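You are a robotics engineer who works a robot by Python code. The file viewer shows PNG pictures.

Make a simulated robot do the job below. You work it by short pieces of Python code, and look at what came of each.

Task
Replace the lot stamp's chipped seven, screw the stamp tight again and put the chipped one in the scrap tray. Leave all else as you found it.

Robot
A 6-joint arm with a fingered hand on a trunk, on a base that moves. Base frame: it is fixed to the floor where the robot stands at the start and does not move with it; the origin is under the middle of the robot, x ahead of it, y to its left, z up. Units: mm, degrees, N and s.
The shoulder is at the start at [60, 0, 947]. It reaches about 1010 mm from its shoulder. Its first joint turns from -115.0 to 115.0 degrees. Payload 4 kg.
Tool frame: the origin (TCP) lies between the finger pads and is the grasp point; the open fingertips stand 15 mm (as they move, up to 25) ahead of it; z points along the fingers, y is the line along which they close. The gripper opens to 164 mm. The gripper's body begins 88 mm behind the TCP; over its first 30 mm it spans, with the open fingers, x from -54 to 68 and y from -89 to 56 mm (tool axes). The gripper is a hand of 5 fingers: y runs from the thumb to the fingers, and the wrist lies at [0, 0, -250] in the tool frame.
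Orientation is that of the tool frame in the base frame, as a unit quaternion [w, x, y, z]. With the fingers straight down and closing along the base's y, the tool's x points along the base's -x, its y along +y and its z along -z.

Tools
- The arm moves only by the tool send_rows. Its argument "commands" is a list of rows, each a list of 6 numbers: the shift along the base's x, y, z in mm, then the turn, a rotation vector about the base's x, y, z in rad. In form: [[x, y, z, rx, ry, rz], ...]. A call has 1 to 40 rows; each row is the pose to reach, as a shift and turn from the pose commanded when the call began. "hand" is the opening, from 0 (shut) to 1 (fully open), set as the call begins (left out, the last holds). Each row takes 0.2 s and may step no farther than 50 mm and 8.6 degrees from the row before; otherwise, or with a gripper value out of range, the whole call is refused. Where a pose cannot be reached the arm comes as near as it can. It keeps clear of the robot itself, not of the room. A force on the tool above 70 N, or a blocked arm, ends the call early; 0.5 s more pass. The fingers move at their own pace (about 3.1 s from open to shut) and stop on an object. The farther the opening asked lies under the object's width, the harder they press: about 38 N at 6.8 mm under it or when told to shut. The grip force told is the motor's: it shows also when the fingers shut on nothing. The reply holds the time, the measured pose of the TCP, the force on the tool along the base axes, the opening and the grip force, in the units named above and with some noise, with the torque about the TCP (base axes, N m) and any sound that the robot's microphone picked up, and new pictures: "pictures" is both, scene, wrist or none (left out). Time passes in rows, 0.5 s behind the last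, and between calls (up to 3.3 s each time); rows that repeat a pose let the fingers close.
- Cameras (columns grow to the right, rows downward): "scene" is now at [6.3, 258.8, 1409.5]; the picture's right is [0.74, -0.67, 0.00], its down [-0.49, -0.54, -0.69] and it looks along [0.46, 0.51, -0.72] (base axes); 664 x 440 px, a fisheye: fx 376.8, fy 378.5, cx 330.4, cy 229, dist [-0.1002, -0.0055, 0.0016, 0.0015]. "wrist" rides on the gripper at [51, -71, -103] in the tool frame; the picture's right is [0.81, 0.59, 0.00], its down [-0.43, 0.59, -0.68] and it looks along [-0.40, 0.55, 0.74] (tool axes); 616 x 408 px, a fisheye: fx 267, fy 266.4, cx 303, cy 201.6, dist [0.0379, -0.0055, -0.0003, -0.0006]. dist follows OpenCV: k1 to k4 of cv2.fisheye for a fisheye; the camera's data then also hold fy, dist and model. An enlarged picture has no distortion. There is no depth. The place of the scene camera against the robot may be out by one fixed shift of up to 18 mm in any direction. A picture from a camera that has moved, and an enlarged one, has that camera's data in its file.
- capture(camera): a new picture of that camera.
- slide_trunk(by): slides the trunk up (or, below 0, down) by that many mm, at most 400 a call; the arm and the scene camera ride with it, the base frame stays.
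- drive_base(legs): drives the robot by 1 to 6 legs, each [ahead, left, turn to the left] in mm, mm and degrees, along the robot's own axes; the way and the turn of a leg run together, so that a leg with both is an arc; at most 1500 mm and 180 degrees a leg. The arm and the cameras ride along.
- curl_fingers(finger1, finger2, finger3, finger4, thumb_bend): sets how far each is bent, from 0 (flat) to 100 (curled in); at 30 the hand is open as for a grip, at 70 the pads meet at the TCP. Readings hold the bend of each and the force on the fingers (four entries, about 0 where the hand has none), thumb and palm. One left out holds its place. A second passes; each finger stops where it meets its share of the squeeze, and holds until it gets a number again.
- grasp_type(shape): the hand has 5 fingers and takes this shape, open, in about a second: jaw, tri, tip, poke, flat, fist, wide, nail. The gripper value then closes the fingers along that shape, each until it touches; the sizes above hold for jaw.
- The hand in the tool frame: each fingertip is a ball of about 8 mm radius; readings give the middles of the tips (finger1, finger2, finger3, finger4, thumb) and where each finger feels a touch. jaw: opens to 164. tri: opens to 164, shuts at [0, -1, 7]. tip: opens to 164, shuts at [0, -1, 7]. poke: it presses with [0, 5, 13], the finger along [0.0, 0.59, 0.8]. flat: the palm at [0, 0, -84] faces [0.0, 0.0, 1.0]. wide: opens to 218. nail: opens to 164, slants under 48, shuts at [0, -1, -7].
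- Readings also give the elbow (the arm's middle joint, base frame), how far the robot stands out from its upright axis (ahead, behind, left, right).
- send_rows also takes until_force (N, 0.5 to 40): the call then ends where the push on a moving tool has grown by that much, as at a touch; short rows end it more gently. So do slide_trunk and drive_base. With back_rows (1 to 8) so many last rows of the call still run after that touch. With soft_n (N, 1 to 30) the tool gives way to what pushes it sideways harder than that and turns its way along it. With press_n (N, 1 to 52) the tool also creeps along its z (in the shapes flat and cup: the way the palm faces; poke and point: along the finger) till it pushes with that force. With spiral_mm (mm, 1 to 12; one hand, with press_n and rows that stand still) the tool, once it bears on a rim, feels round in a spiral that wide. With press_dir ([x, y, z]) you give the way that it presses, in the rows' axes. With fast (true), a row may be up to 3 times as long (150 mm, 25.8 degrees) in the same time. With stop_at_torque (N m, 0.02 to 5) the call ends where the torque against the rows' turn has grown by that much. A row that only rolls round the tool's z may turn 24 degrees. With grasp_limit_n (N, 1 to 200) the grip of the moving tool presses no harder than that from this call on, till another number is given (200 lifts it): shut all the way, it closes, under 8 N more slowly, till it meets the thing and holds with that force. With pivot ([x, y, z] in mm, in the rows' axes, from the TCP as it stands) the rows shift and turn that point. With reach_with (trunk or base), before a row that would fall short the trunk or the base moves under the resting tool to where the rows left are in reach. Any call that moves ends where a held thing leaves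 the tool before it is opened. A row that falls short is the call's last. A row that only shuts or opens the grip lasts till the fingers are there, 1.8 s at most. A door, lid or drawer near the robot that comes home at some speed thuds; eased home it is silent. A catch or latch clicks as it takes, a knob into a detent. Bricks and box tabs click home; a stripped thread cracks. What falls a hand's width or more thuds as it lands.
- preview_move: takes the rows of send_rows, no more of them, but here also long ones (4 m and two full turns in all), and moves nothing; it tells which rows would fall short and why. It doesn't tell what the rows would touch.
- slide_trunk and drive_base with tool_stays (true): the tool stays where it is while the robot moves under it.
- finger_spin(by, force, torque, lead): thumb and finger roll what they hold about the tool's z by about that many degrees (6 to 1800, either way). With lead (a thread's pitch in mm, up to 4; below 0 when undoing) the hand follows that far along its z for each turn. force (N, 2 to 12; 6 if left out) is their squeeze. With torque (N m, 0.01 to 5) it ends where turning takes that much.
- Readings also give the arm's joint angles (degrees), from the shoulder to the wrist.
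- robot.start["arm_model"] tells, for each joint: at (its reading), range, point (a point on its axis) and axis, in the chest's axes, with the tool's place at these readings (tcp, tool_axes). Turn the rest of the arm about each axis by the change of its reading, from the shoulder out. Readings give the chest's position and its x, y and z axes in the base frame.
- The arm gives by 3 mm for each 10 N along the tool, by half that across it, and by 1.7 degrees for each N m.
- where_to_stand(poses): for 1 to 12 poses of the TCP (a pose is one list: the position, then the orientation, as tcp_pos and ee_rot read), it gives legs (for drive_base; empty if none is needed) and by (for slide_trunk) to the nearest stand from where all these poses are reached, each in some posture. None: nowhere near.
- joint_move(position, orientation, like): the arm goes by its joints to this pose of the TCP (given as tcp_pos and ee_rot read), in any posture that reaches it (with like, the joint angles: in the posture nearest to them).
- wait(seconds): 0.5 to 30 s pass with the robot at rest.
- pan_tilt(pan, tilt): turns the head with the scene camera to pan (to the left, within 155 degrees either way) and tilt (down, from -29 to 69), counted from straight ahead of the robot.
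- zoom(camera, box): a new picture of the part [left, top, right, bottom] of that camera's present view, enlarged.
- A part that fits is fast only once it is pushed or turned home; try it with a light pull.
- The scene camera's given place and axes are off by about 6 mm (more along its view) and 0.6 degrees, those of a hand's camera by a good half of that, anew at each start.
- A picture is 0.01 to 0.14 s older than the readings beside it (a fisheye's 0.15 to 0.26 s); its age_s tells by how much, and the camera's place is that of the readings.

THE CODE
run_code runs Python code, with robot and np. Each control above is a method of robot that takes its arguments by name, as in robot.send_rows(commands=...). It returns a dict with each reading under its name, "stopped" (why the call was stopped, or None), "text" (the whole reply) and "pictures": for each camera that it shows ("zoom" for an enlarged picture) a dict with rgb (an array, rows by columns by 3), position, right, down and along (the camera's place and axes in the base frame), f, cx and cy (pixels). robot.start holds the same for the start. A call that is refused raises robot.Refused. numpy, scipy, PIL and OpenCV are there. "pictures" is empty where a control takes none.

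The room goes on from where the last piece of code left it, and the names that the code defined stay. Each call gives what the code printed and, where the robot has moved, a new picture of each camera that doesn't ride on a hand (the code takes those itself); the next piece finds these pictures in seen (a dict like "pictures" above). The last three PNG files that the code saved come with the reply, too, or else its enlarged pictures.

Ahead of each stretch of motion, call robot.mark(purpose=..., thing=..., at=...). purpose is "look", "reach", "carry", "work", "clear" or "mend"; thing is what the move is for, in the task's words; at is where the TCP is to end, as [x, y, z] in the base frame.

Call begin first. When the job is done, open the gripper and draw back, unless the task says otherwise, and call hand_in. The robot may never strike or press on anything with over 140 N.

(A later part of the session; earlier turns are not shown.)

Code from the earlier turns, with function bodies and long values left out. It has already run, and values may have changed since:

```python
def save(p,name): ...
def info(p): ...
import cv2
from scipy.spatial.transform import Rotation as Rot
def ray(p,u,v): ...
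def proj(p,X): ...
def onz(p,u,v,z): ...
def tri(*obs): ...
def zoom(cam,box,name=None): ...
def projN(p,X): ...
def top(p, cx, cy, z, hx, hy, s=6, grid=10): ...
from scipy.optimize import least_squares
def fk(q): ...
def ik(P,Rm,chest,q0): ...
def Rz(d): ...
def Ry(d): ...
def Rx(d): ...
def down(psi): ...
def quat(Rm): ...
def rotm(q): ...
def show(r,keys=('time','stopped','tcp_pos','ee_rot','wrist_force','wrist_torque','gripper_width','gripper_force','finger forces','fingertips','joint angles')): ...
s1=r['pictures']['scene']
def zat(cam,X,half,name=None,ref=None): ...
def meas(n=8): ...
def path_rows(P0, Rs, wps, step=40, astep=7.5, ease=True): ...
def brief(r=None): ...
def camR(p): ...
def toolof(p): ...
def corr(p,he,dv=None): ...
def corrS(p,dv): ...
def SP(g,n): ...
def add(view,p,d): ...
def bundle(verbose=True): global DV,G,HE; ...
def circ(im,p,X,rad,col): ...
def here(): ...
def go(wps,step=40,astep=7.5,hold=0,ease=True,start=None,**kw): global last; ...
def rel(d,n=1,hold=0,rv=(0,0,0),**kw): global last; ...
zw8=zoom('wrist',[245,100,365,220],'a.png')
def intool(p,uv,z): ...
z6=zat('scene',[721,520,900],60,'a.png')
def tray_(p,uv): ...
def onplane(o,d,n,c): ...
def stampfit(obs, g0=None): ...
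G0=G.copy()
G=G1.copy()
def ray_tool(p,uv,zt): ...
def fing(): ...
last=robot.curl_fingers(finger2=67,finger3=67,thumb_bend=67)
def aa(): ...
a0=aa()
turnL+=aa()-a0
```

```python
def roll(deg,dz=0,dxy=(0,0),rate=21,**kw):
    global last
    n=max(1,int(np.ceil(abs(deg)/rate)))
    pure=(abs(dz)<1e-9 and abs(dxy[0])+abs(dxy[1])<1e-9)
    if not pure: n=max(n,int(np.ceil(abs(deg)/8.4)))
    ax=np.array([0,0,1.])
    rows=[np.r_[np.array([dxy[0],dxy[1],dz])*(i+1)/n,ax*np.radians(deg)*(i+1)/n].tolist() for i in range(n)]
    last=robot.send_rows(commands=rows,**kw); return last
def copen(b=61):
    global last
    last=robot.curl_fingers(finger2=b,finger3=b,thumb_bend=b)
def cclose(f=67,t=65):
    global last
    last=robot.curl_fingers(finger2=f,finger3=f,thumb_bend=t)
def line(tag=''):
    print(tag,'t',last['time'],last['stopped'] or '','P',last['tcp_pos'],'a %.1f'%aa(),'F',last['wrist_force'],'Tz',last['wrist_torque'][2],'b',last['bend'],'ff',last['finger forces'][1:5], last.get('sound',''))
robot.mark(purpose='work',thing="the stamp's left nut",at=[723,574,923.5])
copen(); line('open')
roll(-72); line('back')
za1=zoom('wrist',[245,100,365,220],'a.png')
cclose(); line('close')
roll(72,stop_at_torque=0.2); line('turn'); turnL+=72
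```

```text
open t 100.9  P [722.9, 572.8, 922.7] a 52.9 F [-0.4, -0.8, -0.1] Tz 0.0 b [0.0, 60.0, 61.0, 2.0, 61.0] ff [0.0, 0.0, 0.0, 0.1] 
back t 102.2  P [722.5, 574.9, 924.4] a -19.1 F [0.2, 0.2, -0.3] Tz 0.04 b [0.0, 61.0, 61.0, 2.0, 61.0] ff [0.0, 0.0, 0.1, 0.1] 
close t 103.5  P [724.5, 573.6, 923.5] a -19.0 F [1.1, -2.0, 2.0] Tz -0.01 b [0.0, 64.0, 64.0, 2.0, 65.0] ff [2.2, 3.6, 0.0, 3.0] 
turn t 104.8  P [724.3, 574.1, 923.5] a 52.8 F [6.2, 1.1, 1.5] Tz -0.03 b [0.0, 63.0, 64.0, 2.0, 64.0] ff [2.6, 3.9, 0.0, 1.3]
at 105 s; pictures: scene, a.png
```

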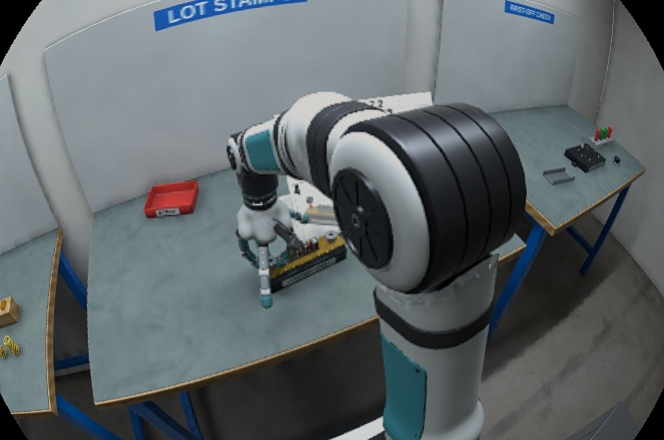

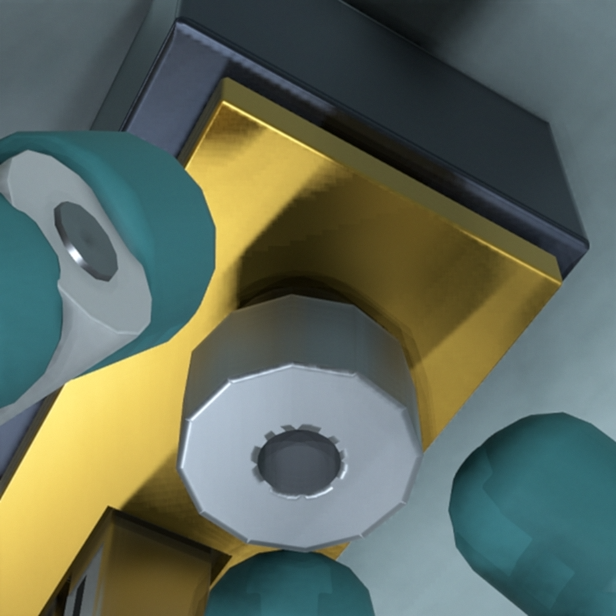

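```python
BOXS=[245,205,365,325]
def sz(name=None): return zoom('scene',BOXS,name)
ref=sz()
def gray(p): return cv2.cvtColor(p['rgb'],cv2.COLOR_RGB2GRAY).astype('f4')
def track(a,b,uv,h=22,s=25):
    u,v=[int(round(t)) for t in uv]; A=gray(a)[v-h:v+h+1,u-h:u+h+1]; B=gray(b)[max(0,v-h-s):v+h+s+1,max(0,u-h-s):u+h+s+1]
    m=cv2.matchTemplate(B,A,cv2.TM_CCOEFF_NORMED); _,mx,_,(x,y)=cv2.minMaxLoc(m)
    def sub(a,b,c): return 0.5*(a-c)/(a-2*b+c) if abs(a-2*b+c)>1e-9 else 0
    dx=sub(m[y,x-1],m[y,x],m[y,x+1]) if 0<x<m.shape[1]-1 else 0; dy=sub(m[y-1,x],m[y,x],m[y+1,x]) if 0<y<m.shape[0]-1 else 0
    return np.array([x+dx+max(0,u-h-s)+h-u,y+dy+max(0,v-h-s)+h-v]),round(mx,2)
def stamp_shift(ref,now,pts=('nR','bFR','bFL')):
    q=corrS(ref,DV['s1']); return [(n,*track(ref,now,proj(q,SP(G,n)))) for n in pts]
print(stamp_shift(z6,zat('scene',[721,520,900],60)))
for i in range(3):
    copen(); roll(-72,dz=0); line('back')
    cclose(67,66); line('close')
    roll(72,stop_at_torque=0.2); line('turn'); turnL+=72
copen(); roll(-72); line('back')
za2=zoom('wrist',[245,100,365,220],'a.png'); print(turnL)
print(stamp_shift(z6,zat('scene',[721,520,900],60,'b.png')))
```

```text
[('nR', array([-0.1,  0.2], dtype=float32), 0.99), ('bFR', array([0. , 0.2], dtype=float32), 1.0), ('bFL', array([14.2, -4. ], dtype=float32), 0.83)]
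back t 107.4  P [723.2, 574.7, 924.5] a -19.2 F [0.0, -0.1, -0.5] Tz 0.01 b [0.0, 61.0, 61.0, 2.0, 61.0] ff [0.0, 0.0, 0.1, 0.1] 
close t 108.6  P [722.2, 574.4, 924.4] a -19.0 F [0.2, 0.1, 2.9] Tz 0.0 b [0.0, 64.0, 64.0, 2.0, 67.0] ff [2.9, 3.2, 0.0, 5.4] 
turn t 109.9  P [723.5, 575.3, 923.7] a 53.0 F [3.0, 0.7, 1.5] Tz -0.03 b [0.0, 64.0, 65.0, 2.0, 66.0] ff [6.1, 6.1, 0.0, 6.2] 
back t 112.1  P [721.8, 574.6, 923.3] a -19.0 F [-0.1, -0.5, -0.6] Tz -0.01 b [0.0, 61.0, 61.0, 2.0, 61.0] ff [0.0, 0.0, 0.0, 0.0] 
close t 113.3  P [722.5, 574.7, 924.2] a -18.8 F [-0.3, -0.9, 2.1] Tz -0.01 b [0.0, 63.0, 63.0, 2.0, 66.0] ff [3.8, 4.0, 0.0, 6.5] 
turn t 114.6  P [723.0, 572.8, 923.0] a 53.2 F [4.3, -1.9, 2.2] Tz -0.08 b [0.0, 64.0, 64.0, 2.0, 66.0] ff [5.2, 6.5, 0.0, 7.9] 
back t 117.0  P [721.4, 572.8, 923.1] a -19.2 F [0.8, -1.2, -0.6] Tz -0.01 b [0.0, 61.0, 61.0, 2.0, 61.0] ff [0.0, 0.1, 0.0, 0.0] 
close t 118.3  P [723.4, 573.1, 923.3] a -18.8 F [2.4, 0.0, 0.9] Tz 0.03 b [0.0, 62.0, 64.0, 2.0, 66.0] ff [3.3, 2.8, 0.1, 2.6] 
turn t 119.6  P [723.0, 573.2, 924.3] a 52.9 F [3.8, -1.4, 1.4] Tz -0.03 b [0.0, 63.0, 64.0, 2.0, 66.0] ff [1.9, 3.6, 0.0, 1.7] 
back t 122.3  P [721.7, 573.7, 922.8] a -19.1 F [1.0, 0.6, -0.4] Tz 0.03 b [0.0, 61.0, 61.0, 2.0, 61.0] ff [0.1, 0.0, 0.1, 0.0] 
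425.941836491193
[('nR', array([-0.4, -0. ], dtype=float32), 0.99), ('bFR', array([-0.4, -0.2], dtype=float32), 1.0), ('bFL', array([-0.5, -0.2], dtype=float32), 1.0)]
at 122 s; pictures: scene, a.png, b.png
```

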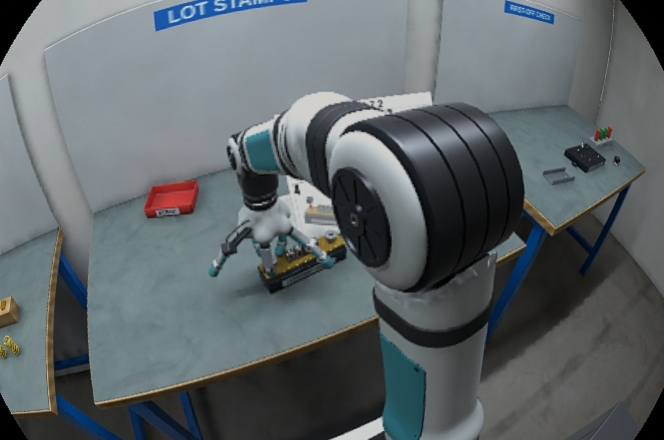

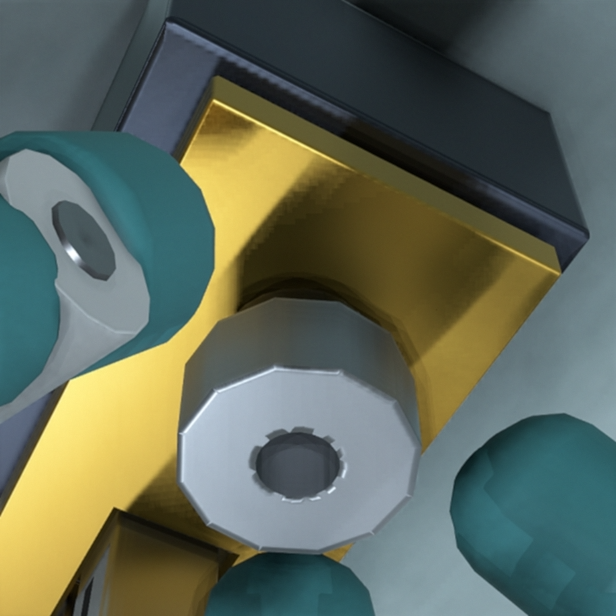

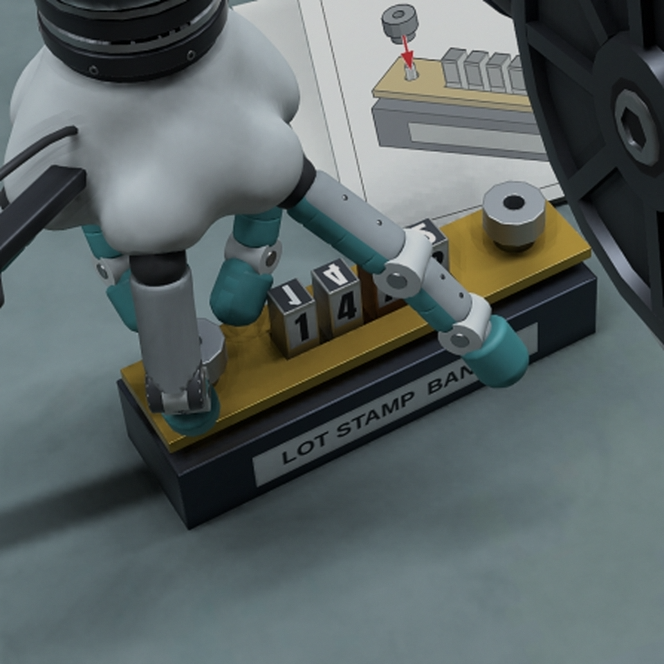

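```python
def nutfit(p,d,nut='nL',g0=None):
    q=corr(p,HE); g=(G if g0 is None else g0).copy()
    def res(x):
        g[:4]=x[:4]; out=[]
        for n,uv in d.items():
            X=SP(g,n)+([0,0,x[4]] if n==nut else 0); out.append(proj(q,X)-np.array(uv))
        return np.concatenate(out)
    s=least_squares(res,np.r_[g[:4],0]); r=res(s.x); Pt,Rt=toolof(p)
    top_=SP(g,nut)+[0,0,s.x[4]]
    return 'rise %.2f rms %.1f nut top in tool'%(s.x[4],np.sqrt(np.mean(r**2))), Rt.T@(top_-Pt), 'base', top_-Pt, g[:4].copy()
print(nutfit(zw8,{'pFL':(357,86),'pBL':(562,373),'tBL':(570,348),'bBL':(536,213),'nL':(299,452)},g0=G0))
print(nutfit(za1,{'pFL':(223,101),'pBL':(562,283),'tFL':(176,20),'tBL':(589,245),'bBL':(549,122),'nL':(299,462)}))
print(nutfit(za2,{'pFL':(214,99),'pBL':(561,272),'tFL':(167,20),'tBL':(588,236),'bBL':(549,112),'nL':(298,465)}))
zsheet=zat('scene',[815,445,915],22,'a.png')
```

```text
('rise -0.15 rms 1.5 nut top in tool', array([ 1.3, -0.7,  1.6]), 'base', array([-0.7,  1.3, -1.6]), array([720.1, 503.3,  -0.5, 855.7]))
('rise 1.18 rms 2.8 nut top in tool', array([0.5, 0.1, 1.4]), 'base', array([ 0.3,  0.4, -1.4]), array([729.2, 503. ,   5.7, 854.9]))
('rise 2.29 rms 2.5 nut top in tool', array([ 0.5, -0.2,  0.6]), 'base', array([ 0. ,  0.5, -0.6]), array([731.1, 502.8,   7.3, 856.2]))
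at 122 s; pictures: a.png
```

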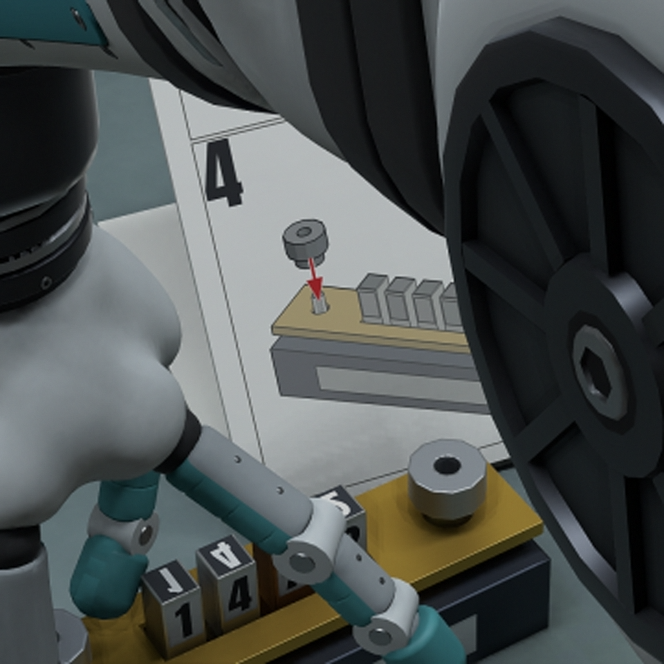

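```python
REFW=(za2,{'pFL':(214,99),'pBL':(561,272),'tBL':(588,236),'bBL':(549,112),'nL':(298,465)})
def autorise(p,REF,nut='nL'):
    d={}
    for n,uv in REF[1].items():
        h=60 if n==nut else 20
        s,c=track(REF[0],p,uv,h=h,s=40); 
        if c>0.6: d[n]=np.array(uv)+s
    return nutfit(p,d,nut),len(d)
def roll(deg,dz=0,dxy=(0,0),rate=23,**kw):
    global last
    def mk(n): return [np.r_[np.array([dxy[0],dxy[1],dz])*(i+1)/n,np.array([0,0,1.])*np.radians(deg)*(i+1)/n].tolist() for i in range(n)]
    try: last=robot.send_rows(commands=mk(max(1,int(np.ceil(abs(deg)/rate)))),**kw)
    except robot.Refused as e:
        print('refused',e); last=robot.send_rows(commands=mk(max(1,int(np.ceil(abs(deg)/8.4)))),**kw)
    return last
robot.mark(purpose='work',thing="the stamp's left nut",at=[723,574,926])
for i in range(4):
    cclose(67,66); 
    roll(88,dz=0.6,stop_at_torque=0.2); line('turn'); turnL+=88
    if last['stopped']: break
    copen(); roll(-88); line('back')
    za3=zoom('wrist',[245,100,365,220],'a.png'); print(turnL,autorise(za3,REFW))
print(stamp_shift(z6,zat('scene',[721,520,900],60,'b.png')))
```

```text
turn t 124.8  P [723.1, 571.6, 923.9] a 69.1 F [1.5, -1.2, 2.5] Tz 0.0 b [0.0, 63.0, 63.0, 2.0, 66.0] ff [3.1, 5.6, 0.1, 7.7] 
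back t 127.3  P [723.2, 574.5, 924.0] a -19.3 F [0.4, 0.5, -0.5] Tz 0.02 b [0.0, 61.0, 61.0, 2.0, 61.0] ff [0.1, 0.0, 0.0, 0.0] 
513.941836491193 (('rise 2.52 rms 2.1 nut top in tool', array([ 0.6, -0.1,  2.4]), 'base', array([ 0.1,  0.6, -2.4]), array([730.6, 503.1,   6.3, 855.7])), 5)
turn t 129.8  P [724.1, 573.4, 925.1] a 69.5 F [3.0, -1.1, -0.1] Tz -0.04 b [0.0, 64.0, 64.0, 2.0, 66.0] ff [5.5, 5.2, 0.0, 8.4] 
back t 132.4  P [721.9, 572.8, 924.8] a -19.0 F [-0.4, 0.4, -0.2] Tz -0.03 b [0.0, 61.0, 61.0, 2.0, 61.0] ff [0.1, 0.0, 0.0, 0.0] 
601.941836491193 (('rise 2.79 rms 2.1 nut top in tool', array([ 1.2, -0.1,  2.9]), 'base', array([ 0.4,  1.2, -3. ]), array([732.7, 504.5,   8. , 854.7])), 5)
turn t 134.9  P [723.9, 574.8, 925.7] a 69.3 F [4.7, 0.1, 1.4] Tz -0.08 b [0.0, 63.0, 65.0, 2.0, 65.0] ff [3.2, 5.6, 0.1, 4.4] 
back t 137.7  P [722.6, 573.4, 925.1] a -19.1 F [0.1, 0.3, -0.6] Tz -0.03 b [0.0, 61.0, 61.0, 2.0, 61.0] ff [0.1, 0.1, 0.0, 0.0] 
689.941836491193 (('rise 3.04 rms 2.2 nut top in tool', array([1.5, 0.4, 2.2]), 'base', array([ 0.9,  1.2, -2.2]), array([731.9, 503.7,   8.1, 854.1])), 5)
turn t 140.2  P [722.9, 573.9, 925.9] a 69.5 F [3.7, -3.0, -0.9] Tz -0.07 b [0.0, 63.0, 64.0, 2.0, 65.0] ff [1.6, 5.5, 0.0, 5.6] 
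back t 142.6  P [723.5, 574.1, 926.9] a -19.1 F [-0.2, -0.3, 0.6] Tz 0.01 b [0.0, 61.0, 61.0, 2.0, 61.0] ff [0.0, 0.1, 0.2, 0.1] 
777.941836491193 (('rise 3.19 rms 1.9 nut top in tool', array([0.1, 0.2, 3.2]), 'base', array([ 0.2,  0. , -3.2]), array([729. , 500.5,   4.6, 854.1])), 5)
[('nR', array([ 0.1, -0. ], dtype=float32), 1.0), ('bFR', array([0.1, 0.1], dtype=float32), 1.0), ('bFL', array([0., 0.], dtype=float32), 0.98)]
at 143 s; pictures: scene, a.png, b.png
```

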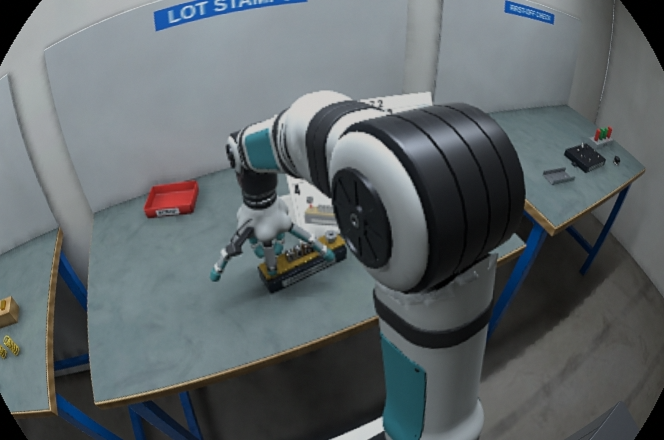

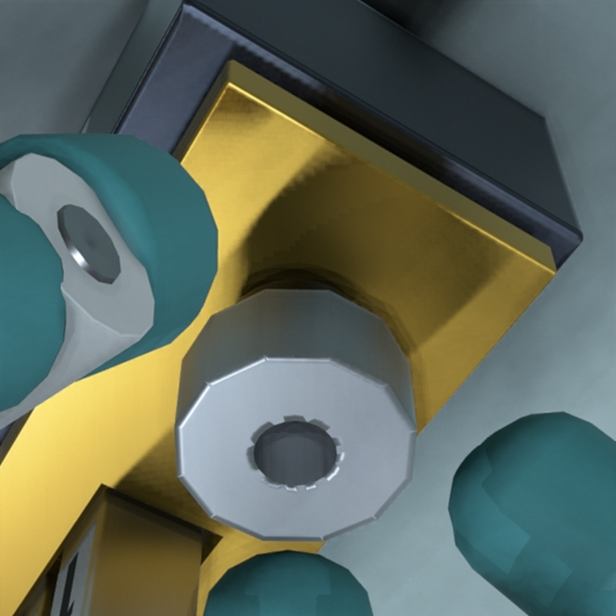

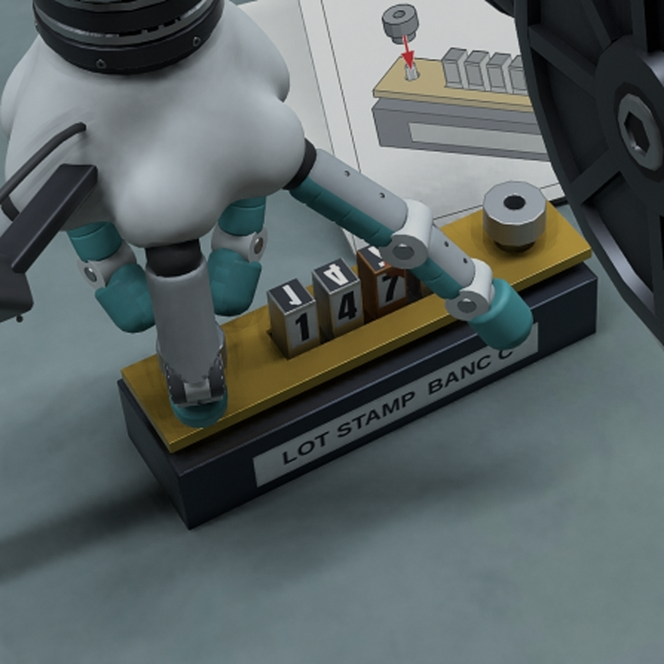

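```python
def roll(deg,dz=0,dxy=(0,0),rate=23,hold=0,**kw):
    global last
    def mk(n):
        rows=[np.r_[np.array([dxy[0],dxy[1],dz])*(i+1)/n,np.array([0,0,1.])*np.radians(deg)*(i+1)/n].tolist() for i in range(n)]
        return rows+[rows[-1]]*hold
    try: last=robot.send_rows(commands=mk(max(1,int(np.ceil(abs(deg)/rate)))),**kw)
    except robot.Refused as e:
        print('refused',e); last=robot.send_rows(commands=mk(max(1,int(np.ceil(abs(deg)/8.4)))),**kw)
    return last
robot.mark(purpose='work',thing="the stamp's left nut",at=[723,574,928])
last=robot.send_rows(commands=[[0,0,-1.0,0,0,0]]); 
for i in range(4):
    cclose(67,66); line('close')
    roll(88,dz=2.0,hold=2,stop_at_torque=0.2); line('turn'); turnL+=88; print('   mean',last.get('mean force'))
    if last['stopped'] or last['mean force'][2]>-1.2: break
    copen(); roll(-88,dz=-1.72,hold=1); line('back')
    za3=zoom('wrist',[245,100,365,220]); print(turnL,autorise(za3,REFW))
zw=zoom('wrist',[245,100,365,220],'a.png')
print(stamp_shift(z6,zat('scene',[721,520,900],60,'b.png')))
```

```text
close t 144.3  P [723.2, 574.4, 925.9] a -19.0 F [-0.2, -0.7, 1.1] Tz 0.03 b [0.0, 63.0, 63.0, 2.0, 66.0] ff [2.7, 2.6, 0.0, 3.6] 
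turn t 146.0  P [723.5, 574.0, 926.4] a 69.4 F [2.6, 1.4, -2.8] Tz -0.01 b [0.0, 64.0, 64.0, 2.0, 66.0] ff [5.0, 5.6, 0.1, 4.9] 
   mean [3.51, 1.32, -2.06]
back t 148.3  P [723.5, 575.7, 925.2] a -19.2 F [0.4, 0.7, -0.3] Tz 0.01 b [0.0, 61.0, 61.0, 2.0, 61.0] ff [0.0, 0.0, 0.1, 0.0] 
865.941836491193 (('rise 3.70 rms 1.9 nut top in tool', array([0. , 1.9, 2.2]), 'base', array([ 1.8, -0.6, -2.2]), array([732.8, 503.1,   7.5, 855. ])), 5)
close t 149.6  P [723.2, 574.7, 926.2] a -19.2 F [2.6, -0.2, 2.8] Tz 0.04 b [0.0, 63.0, 63.0, 2.0, 67.0] ff [3.8, 3.3, 0.0, 3.2] 
turn t 150.9  P [723.6, 574.1, 925.6] a 69.0 F [3.5, -0.5, -1.8] Tz -0.01 b [0.0, 65.0, 64.0, 2.0, 66.0] ff [4.9, 5.0, 0.0, 5.3] 
   mean [3.1, -1.51, -1.65]
back t 153.5  P [723.7, 574.8, 925.0] a -19.2 F [0.1, 0.1, -0.3] Tz 0.01 b [0.0, 61.0, 61.0, 2.0, 61.0] ff [0.0, 0.0, 0.0, 0.0] 
953.941836491193 (('rise 3.84 rms 2.6 nut top in tool', array([1. , 0. , 1.4]), 'base', array([ 0.4,  0.9, -1.4]), array([734.2, 503.6,   8.1, 855.6])), 5)
close t 154.8  P [722.1, 575.4, 925.9] a -19.1 F [-1.2, -0.9, 3.2] Tz -0.01 b [0.0, 64.0, 63.0, 2.0, 67.0] ff [2.7, 3.3, 0.0, 5.4] 
turn t 156.5  P [722.6, 575.7, 925.8] a 69.4 F [2.4, 1.3, -2.7] Tz 0.03 b [0.0, 65.0, 64.0, 2.0, 65.0] ff [3.7, 4.8, 0.0, 3.2] 
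   mean [2.74, 0.54, -2.35]
back t 158.7  P [724.5, 575.5, 924.7] a -19.1 F [0.0, 0.2, -0.7] Tz 0.04 b [0.0, 61.0, 61.0, 2.0, 61.0] ff [0.0, 0.0, 0.1, 0.1] 
1041.941836491193 (('rise 4.25 rms 2.0 nut top in tool', array([ 0. , -0.2,  2.4]), 'base', array([-0.1,  0.1, -2.4]), array([726.1, 502. ,   2.7, 854.8])), 5)
close t 160.0  P [723.5, 574.9, 925.7] a -18.7 F [0.0, -0.5, 1.2] Tz -0.05 b [0.0, 64.0, 63.0, 2.0, 67.0] ff [3.1, 3.6, 0.0, 5.7] 
turn t 161.6  P [722.2, 574.9, 927.4] a 68.8 F [1.0, -0.1, 0.1] Tz 0.04 b [0.0, 65.0, 64.0, 2.0, 67.0] ff [5.5, 6.8, 0.0, 8.4] 
   mean [1.8, -0.43, 0.61]
[('nR', array([-0.2,  0.2], dtype=float32), 0.99), ('bFR', array([-0.1,  0.1], dtype=float32), 1.0), ('bFL', array([-0.7,  0.5], dtype=float32), 0.98)]
at 162 s; pictures: scene, a.png, b.png
```

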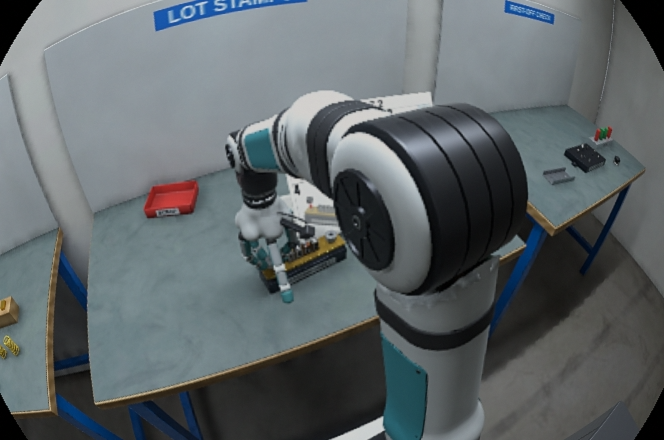

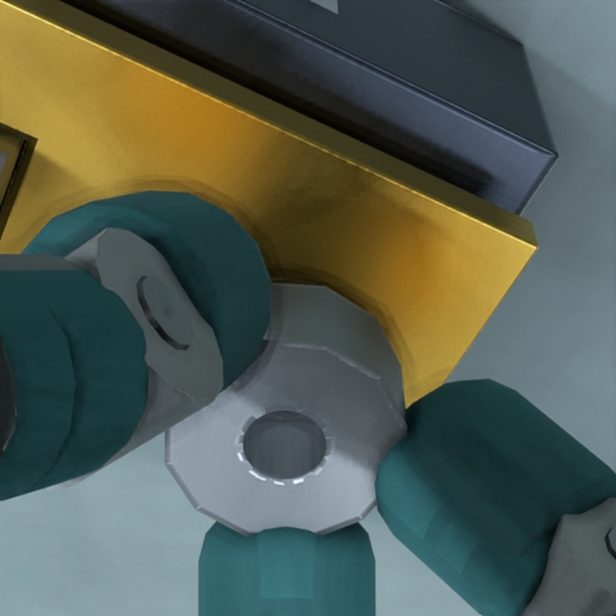

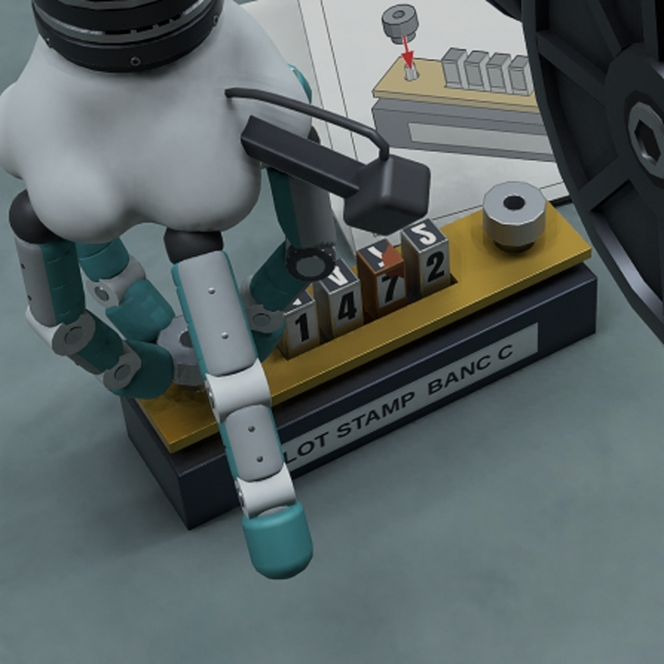

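```python
print(nutfit(zw,{'pFL':(536,247),'tFL':(557,153),'bFL':(523,43),'nL':(285,445)}))
robot.mark(purpose='carry',thing="the stamp's left nut",at=[723,574,942])
rel([0,0,15],n=6,hold=1,until_force=5); line('lift'); print(last.get('mean force'))
zw=zoom('wrist',[245,80,365,200],'a.png')
z10=zat('scene',[721,560,910],35,'b.png')
```

```text
('rise 4.70 rms 2.7 nut top in tool', array([-1.1, -0.4,  4.8]), 'base', array([ 0.9, -0.8, -4.8]), array([733.1, 503.1,   7.9, 854.3]))
lift t 163.2  P [722.7, 573.8, 943.4] a 68.8 F [-0.8, 0.0, -0.7] Tz -0.04 b [0.0, 64.0, 64.0, 2.0, 66.0] ff [6.1, 5.9, 0.0, 8.2] 
None
at 163 s; pictures: scene, a.png, b.png
```

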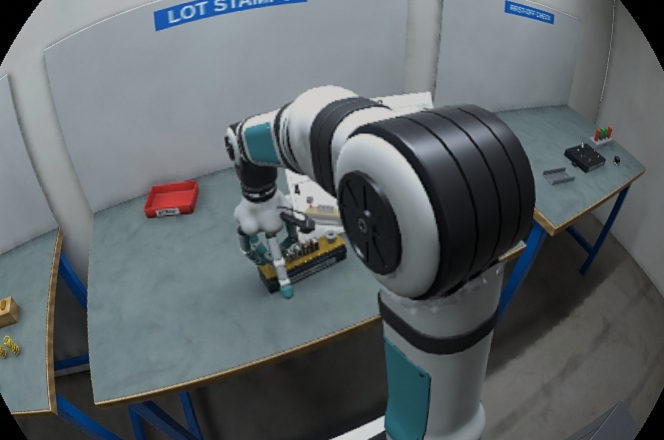

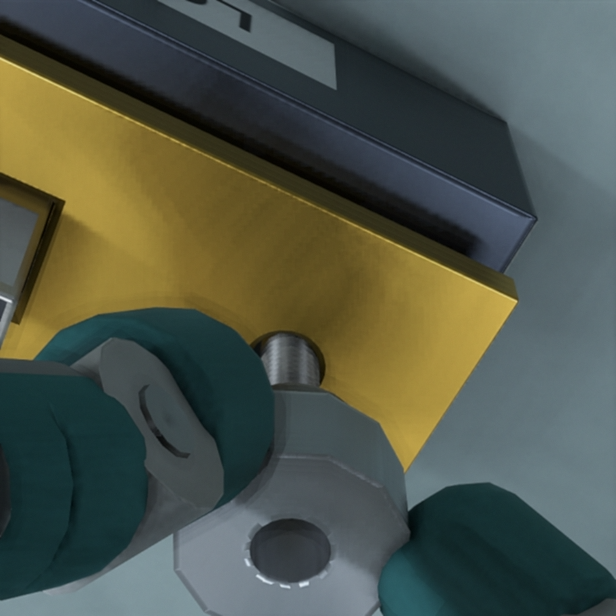

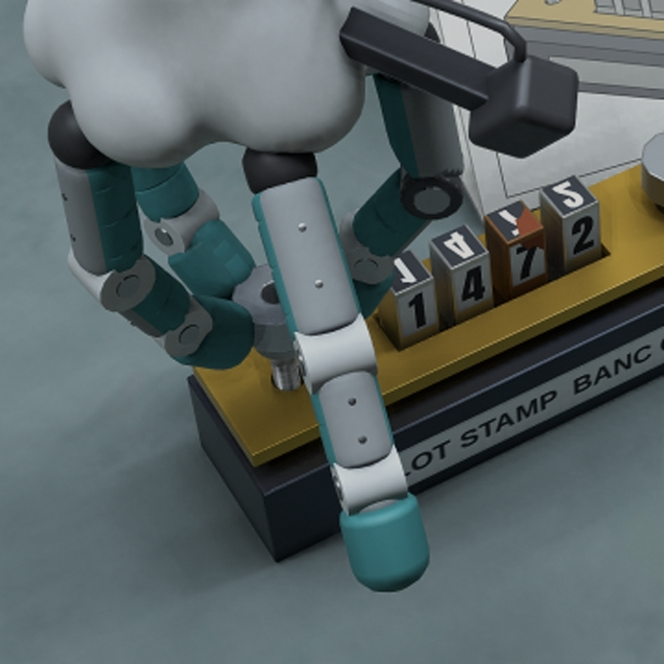

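```python
PARKL=np.array([620,579.5]); PARKR=np.array([636,450.5]); YAW=7.1; RS=down(-90+YAW)
robot.mark(purpose='carry',thing="the stamp's left nut",at=[620,579.5,879])
go([([720,574,956],down(-30)),([675,577,956],down(-70)),([*PARKL,930],RS),([*PARKL,886],RS)],step=28,hold=1); line('above')
zpl=zoom('wrist',[245,100,365,220],'a.png')
rel([0,0,-14],n=7,until_force=2.5); line('down'); print(last['text'][:300])
```

```text
above t 166.0  P [620.5, 579.7, 883.7] a 7.4 F [-0.6, -0.1, -0.9] Tz 0.0 b [0.0, 64.0, 64.0, 2.0, 66.0] ff [5.9, 6.0, 0.2, 8.1] 
down t 167.8 stopped in row 7: the force on the tool changed by as much as was asked; the commanded pose now lies on the row's line, as far along as the tool got P [619.1, 580.3, 876.2] a 7.4 F [0.2, -0.4, -0.7] Tz -0.01 b [0.0, 66.0, 65.0, 2.0, 65.0] ff [4.1, 4.7, 0.0, 5.4] 
time: 167.8
tcp_pos: [619.1, 580.3, 876.2]
ee_rot: [-0.002, 0.66, 0.751, 0.001]
wrist_force: [0.2, -0.4, -0.7]
wrist_torque: [-0.05, 0.01, -0.01]
gripper_width: 99.4
gripper_force: 7.4
shape: fingers
bend: [0.0, 66.0, 65.0, 2.0, 65.0]
finger forces: [0.0, 4.1, 4.7, 0.0, 5.4, 0.0]
fingertips: [[112.2
at 168 s; pictures: scene, a.png
```

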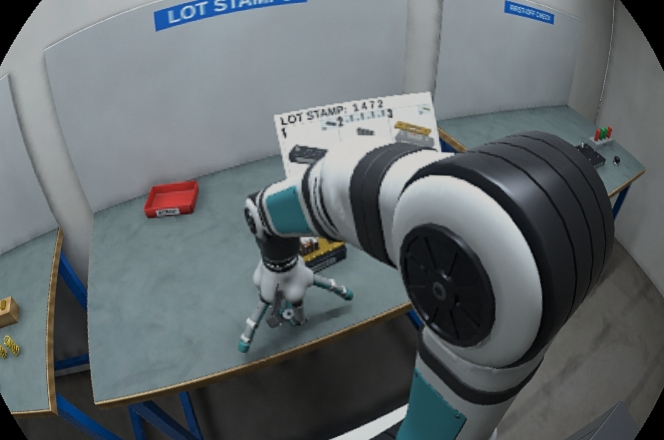

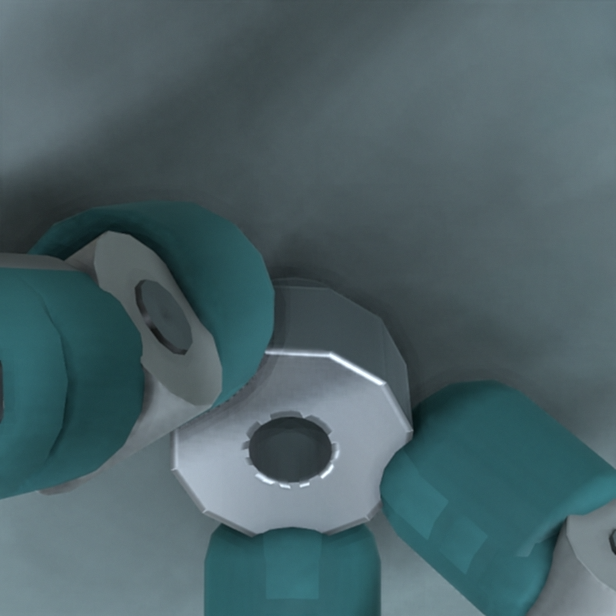

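```python
print(last['fingertips'],last.get('touch'))
zw=zoom('wrist',[245,100,365,220],'a.png')
z10=zat('scene',[620,580,870],25,'b.png')
```

```text
[[112.2, -36.1, -10.8], [9.5, 13.5, 7.9], [-11.4, 12.7, 7.9], [-110.9, -37.5, -10.9], [-0.5, -19.9, 6.8]] [None, [6.4, 7.7, 8.6], [-7.6, 8.8, 7.6], None, [0.1, -14.4, 6.9]]
at 168 s; pictures: a.png, b.png
```

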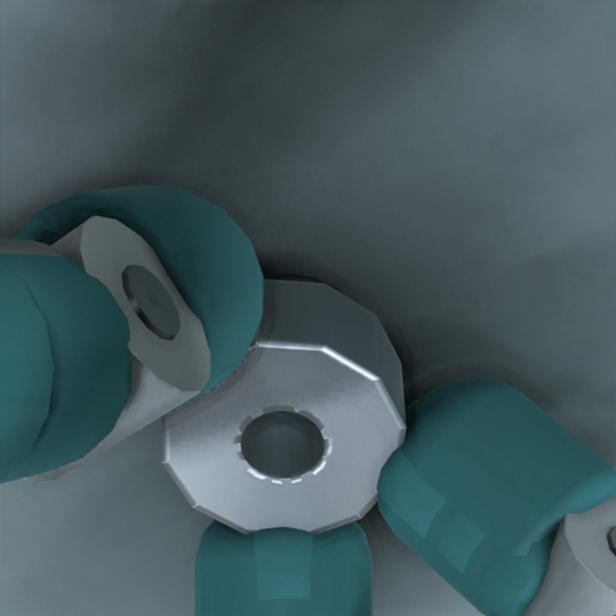

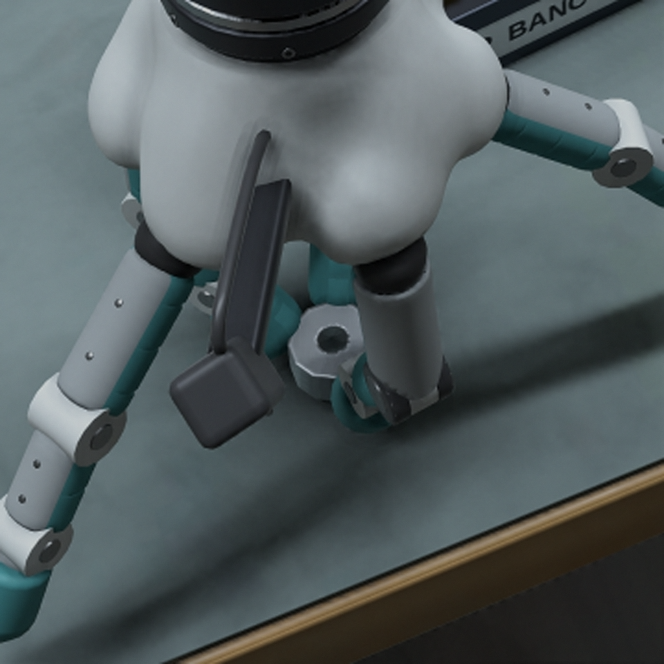

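```python
robot.mark(purpose='clear',thing="the stamp's left nut",at=[620,579.5,930])
copen(60); line('open')
zpl=zoom('wrist',[245,100,365,220],'c.png'); PL_pose=here()
NR=SP(G,'nR')[:2]
robot.mark(purpose='reach',thing="the stamp's right nut",at=[*NR,922.5])
go([([621,579,925],RS),([640,556,955],down(-92)),([725,450,960],down(-130)),([*NR,943],down(-135))],step=32,hold=2); line('hover')
zr1=zoom('wrist',[235,70,375,210],'a.png')
z10=zat('scene',[731,500,910],60,'b.png')
```

```text
open t 169.0  P [619.1, 580.3, 876.3] a 7.4 F [0.3, 0.8, -0.9] Tz -0.01 b [0.0, 61.0, 60.0, 2.0, 60.0] ff [0.1, 0.1, 0.1, 0.0] 
hover t 171.4  P [743.3, 430.4, 939.2] a -45.2 F [0.0, 0.2, 0.0] Tz 0.04 b [0.0, 60.0, 60.0, 2.0, 60.0] ff [0.0, 0.0, 0.1, 0.1]
at 171 s; pictures: scene, c.png, a.png, b.png
```

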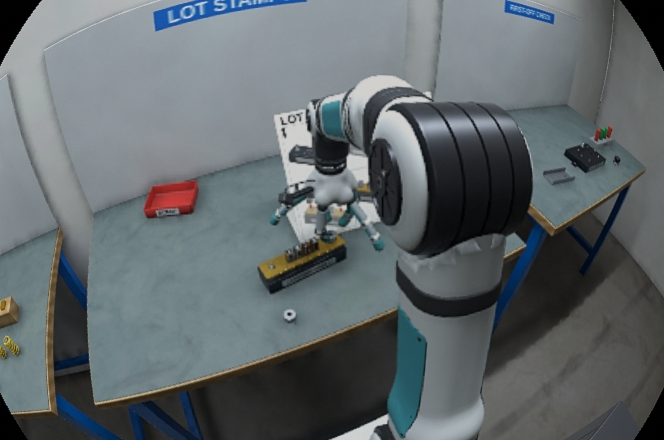

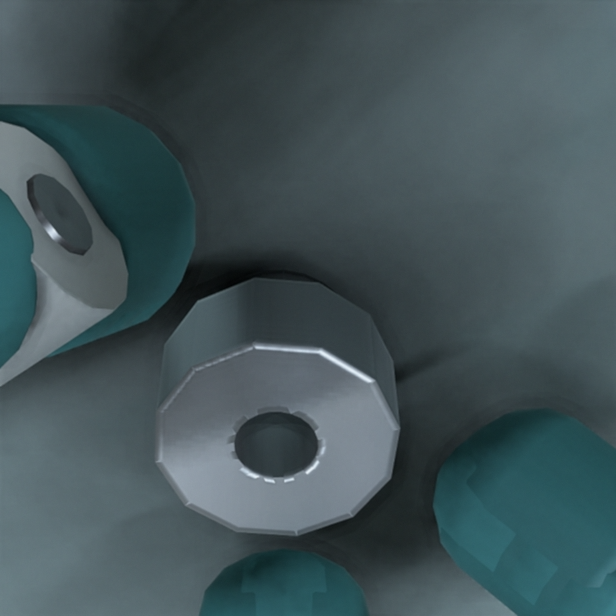

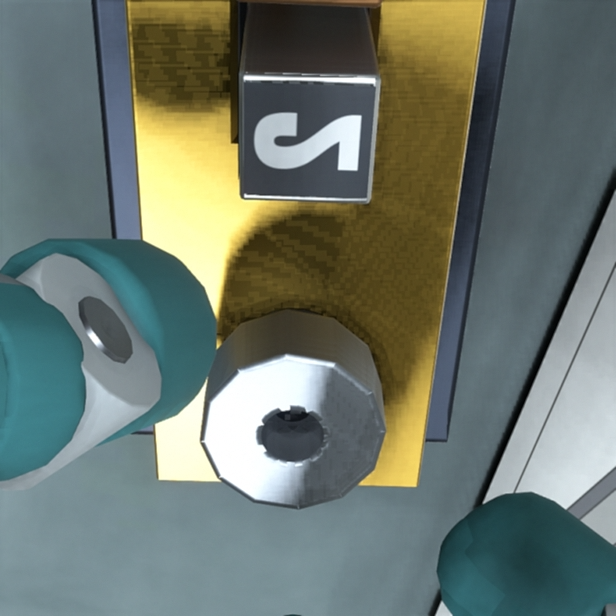

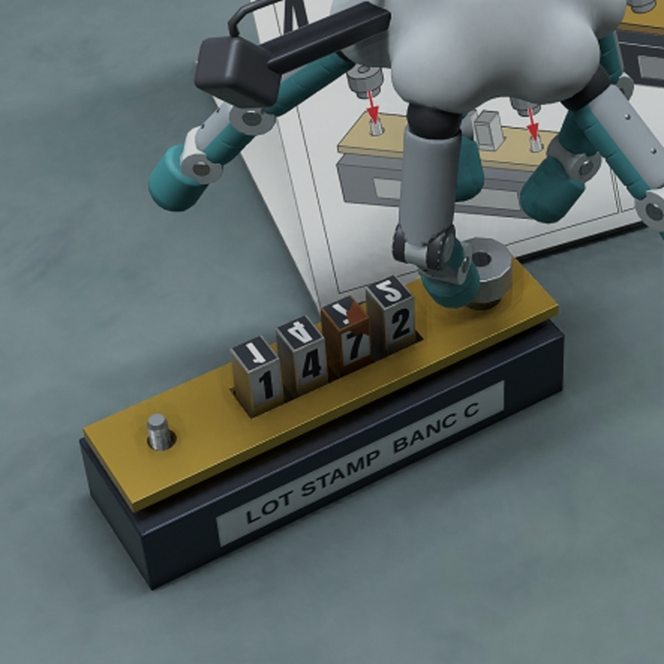

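```python
dR={'pFR':(158,480),'pBR':(419,486),'tBR':(447,440),'nR':(293,434),'2FL':(242,76),'2BL':(380,77),'2BR':(371,202),'2FR':(241,198)}
o=nutfit(zr1,dR,'nR'); print(o, here()[0])
d=o[3]+[0,0,2.0]; print(d)
rows=[[d[0],d[1],d[2]*0.3,0,0,0],[d[0],d[1],d[2]*0.7,0,0,0],[*d,0,0,0],[*d,0,0,0]]
last=robot.send_rows(commands=[list(map(float,r)) for r in rows]); line('down')
zr2=zoom('wrist',[245,100,365,220],'a.png')
```

```text
('rise -1.18 rms 1.9 nut top in tool', array([ 1.2, -2.1, 19.3]), 'base', array([ -0.7,   2.3, -19.3]), array([735. , 501.3,   6.7, 856. ])) [743.6 429.2 939. ]
[ -0.7   2.3 -17.3]
down t 172.3  P [740.4, 434.4, 923.6] a -45.2 F [0.1, -0.5, -0.2] Tz 0.02 b [0.0, 60.0, 60.0, 2.0, 60.0] ff [0.0, 0.0, 0.0, 0.1]
at 172 s; pictures: scene, a.png
```

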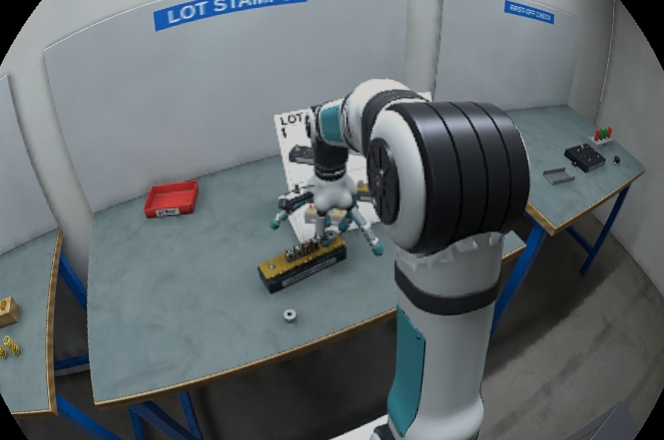

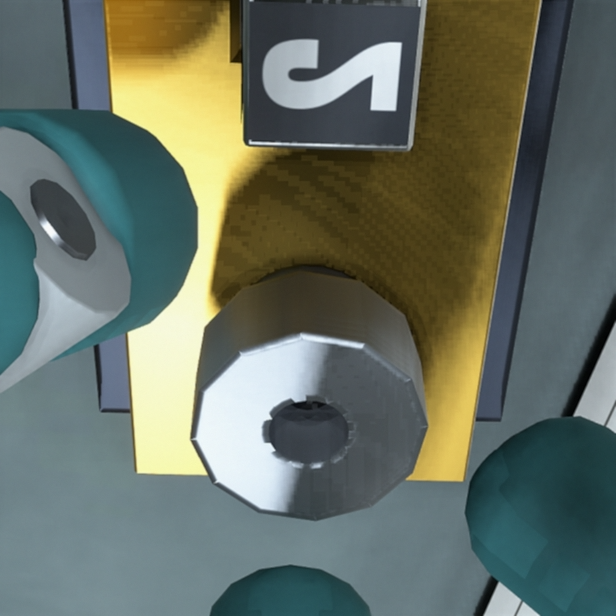

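```python
dR={'pFR':(137,472),'pBR':(465,481),'tBR':(501,420),'tFR':(101,411),'nR':(309,432),'2BR':(412,150),'2FR':(245,145)}
o=nutfit(zr2,dR,'nR'); print(o); t=ray_tool(zr2,(309,432),3.8); Pt,Rt=here(); print(t,Rt@t,Pt)
d=Rt@np.array([t[0],t[1],0])*0.8; d[2]=-1.2
robot.mark(purpose='reach',thing="the stamp's right nut",at=(Pt+d).tolist())
rel(d,n=1,rv=(0,0,-4),hold=1); line('centre')
zr3=zoom('wrist',[245,100,365,220],'a.png')
```

```text
('rise -0.65 rms 1.7 nut top in tool', array([1.5, 0.9, 6.5]), 'base', array([ 1.7,  0.4, -6.5]), array([731.7, 504.1,   7. , 852.8]))
[ 2.6 -0.9  3.8] [ 1.2  2.5 -3.8] [739.5 433.6 923.5]
centre t 172.9  P [740.7, 435.6, 922.2] a -49.1 F [-0.4, 0.1, -0.7] Tz 0.01 b [0.0, 60.0, 60.0, 2.0, 60.0] ff [0.0, 0.0, 0.1, 0.1]
at 173 s; pictures: scene, a.png
```

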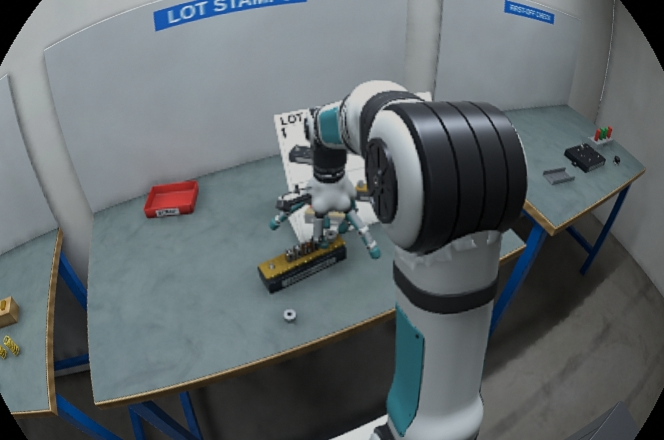

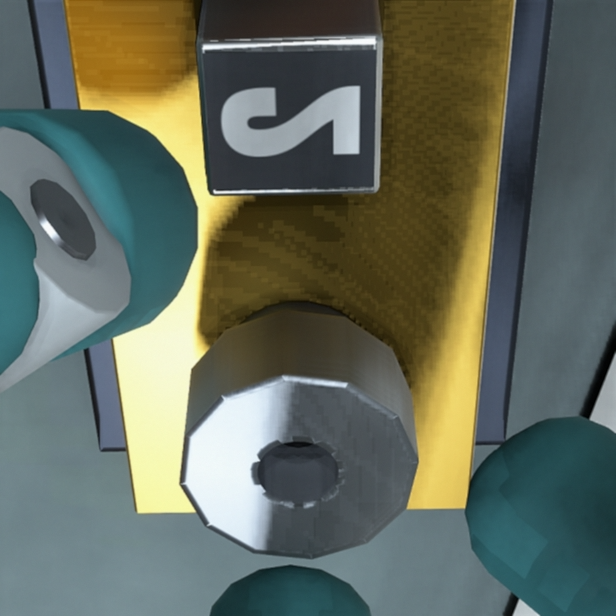

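```python
def gonfit(p,pts,R=12.6,zfix=None):
    q=corr(p,HE); Pt,Rt=toolof(p); pts=np.array(pts,float)
    c=pts.mean(0); X0=onz(q,*c,Pt[2]-2)
    a0=[np.arctan2(*(onz(q,*uv,Pt[2]-2)-X0)[[1,0]]) for uv in pts]
    ph=np.angle(np.mean(np.exp(12j*np.array(a0))))/12; k=np.round((np.array(a0)-ph)/(np.pi/6))
    def res(x):
        z=x[2] if zfix is None else Pt[2]-zfix; r=R if zfix is None else x[2]
        return np.concatenate([proj(q,[x[0]+r*np.cos(x[3]+kk*np.pi/6),x[1]+r*np.sin(x[3]+kk*np.pi/6),z])-uv for kk,uv in zip(k,pts)])
    s=least_squares(res,[X0[0],X0[1],X0[2] if zfix is None else R,ph])
    X=np.array([s.x[0],s.x[1],s.x[2] if zfix is None else Pt[2]-zfix])
    return Rt.T@(X-Pt), X-Pt, round(s.x[2],2), round(float(np.sqrt(np.mean(s.fun**2))),1)
p8=[(180,424),(213,380),(272,355),(338,357),(396,384),(421,433),(412,483),(375,522),(320,541),(262,540),(208,515),(180,474)]
print(gonfit(zw8,p8,zfix=1.6), gonfit(zw8,p8))
p3=[(181,486),(188,433),(229,391),(284,376),(349,383),(399,415),(419,463),(407,510),(368,543),(311,557),(251,552),(205,525)]
print(gonfit(zr3,p3), gonfit(zr3,p3,zfix=1.9))
print(nutfit(zr3,{'pFR':(136,513),'pBR':(468,508),'tBR':(506,443),'tFR':(99,450),'nR':(299,472),'2BR':(379,192),'2FR':(209,193),'2FL':(203,41),'2BL':(381,37)},'nR'))
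print(ray_tool(zr3,(299,472),1.9), here()[0])
```

```text
(array([ 1. , -0.7,  1.6]), array([-0.7,  1. , -1.6]), np.float64(12.79), 1.3) (array([ 1.8, -1.7,  0.1]), array([-1.7,  1.8, -0.1]), np.float64(921.75), 1.3)
(array([-0.3,  1.4,  1.5]), array([ 0.7, -1.3, -1.5]), np.float64(921.8), 1.7) (array([-0.5,  1.7,  1.9]), array([ 0.7, -1.6, -1.9]), np.float64(12.65), 1.7)
('rise -0.68 rms 1.9 nut top in tool', array([-0.6,  1.9,  2.2]), 'base', array([ 0.7, -1.8, -2.2]), array([733.7, 503.9,   5.8, 857.1]))
[-0.5  1.6  1.9] [740.4 435.1 922.8]
at 173 s; pictures: none, as the robot has not moved
```

```python
rel([0.5,-1.3,0],n=1); line('centre')
robot.mark(purpose='work',thing="the stamp's right nut",at=[740.7,433.7,922.5])
cclose(68,67); line('close')
zr4=zoom('wrist',[245,100,365,220],'a.png')
refS=zat('scene',[731,500,910],60)
roll(24,rate=8,hold=1,stop_at_torque=0.35); line('turn'); print(last['wrist_torque'])
zr5=zoom('wrist',[245,100,365,220],'b.png')
def sz(name=None): return zat('scene',[731,500,910],60,name,ref=s1)
print(stamp_shift(refS,zat('scene',[731,500,910],60,'c.png'),pts=('bFR','bFL','1')))
```

```text
centre t 173.4  P [741.4, 433.9, 923.7] a -49.1 F [0.2, 0.1, 0.3] Tz 0.0 b [0.0, 60.0, 60.0, 2.0, 60.0] ff [0.0, 0.0, 0.0, 0.0] 
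close t 174.7  P [740.1, 434.3, 924.6] a -49.1 F [-1.1, 0.3, 2.8] Tz -0.01 b [0.0, 63.0, 62.0, 2.0, 68.0] ff [2.4, 2.8, 0.0, 4.8] 
turn t 175.7  P [741.8, 433.7, 923.7] a -25.3 F [-3.4, 0.9, 1.5] Tz -0.03 b [0.0, 63.0, 61.0, 2.0, 67.0] ff [2.9, 3.5, 0.0, 7.2] 
[-0.07, -0.03, -0.03]
[('bFR', array([ 0.2, -0.5], dtype=float32), 0.99), ('bFL', array([ 0.4, -0.6], dtype=float32), 1.0), ('1', array([ 0.1, -0.7], dtype=float32), 0.93)]
at 176 s; pictures: scene, a.png, b.png, c.png
```

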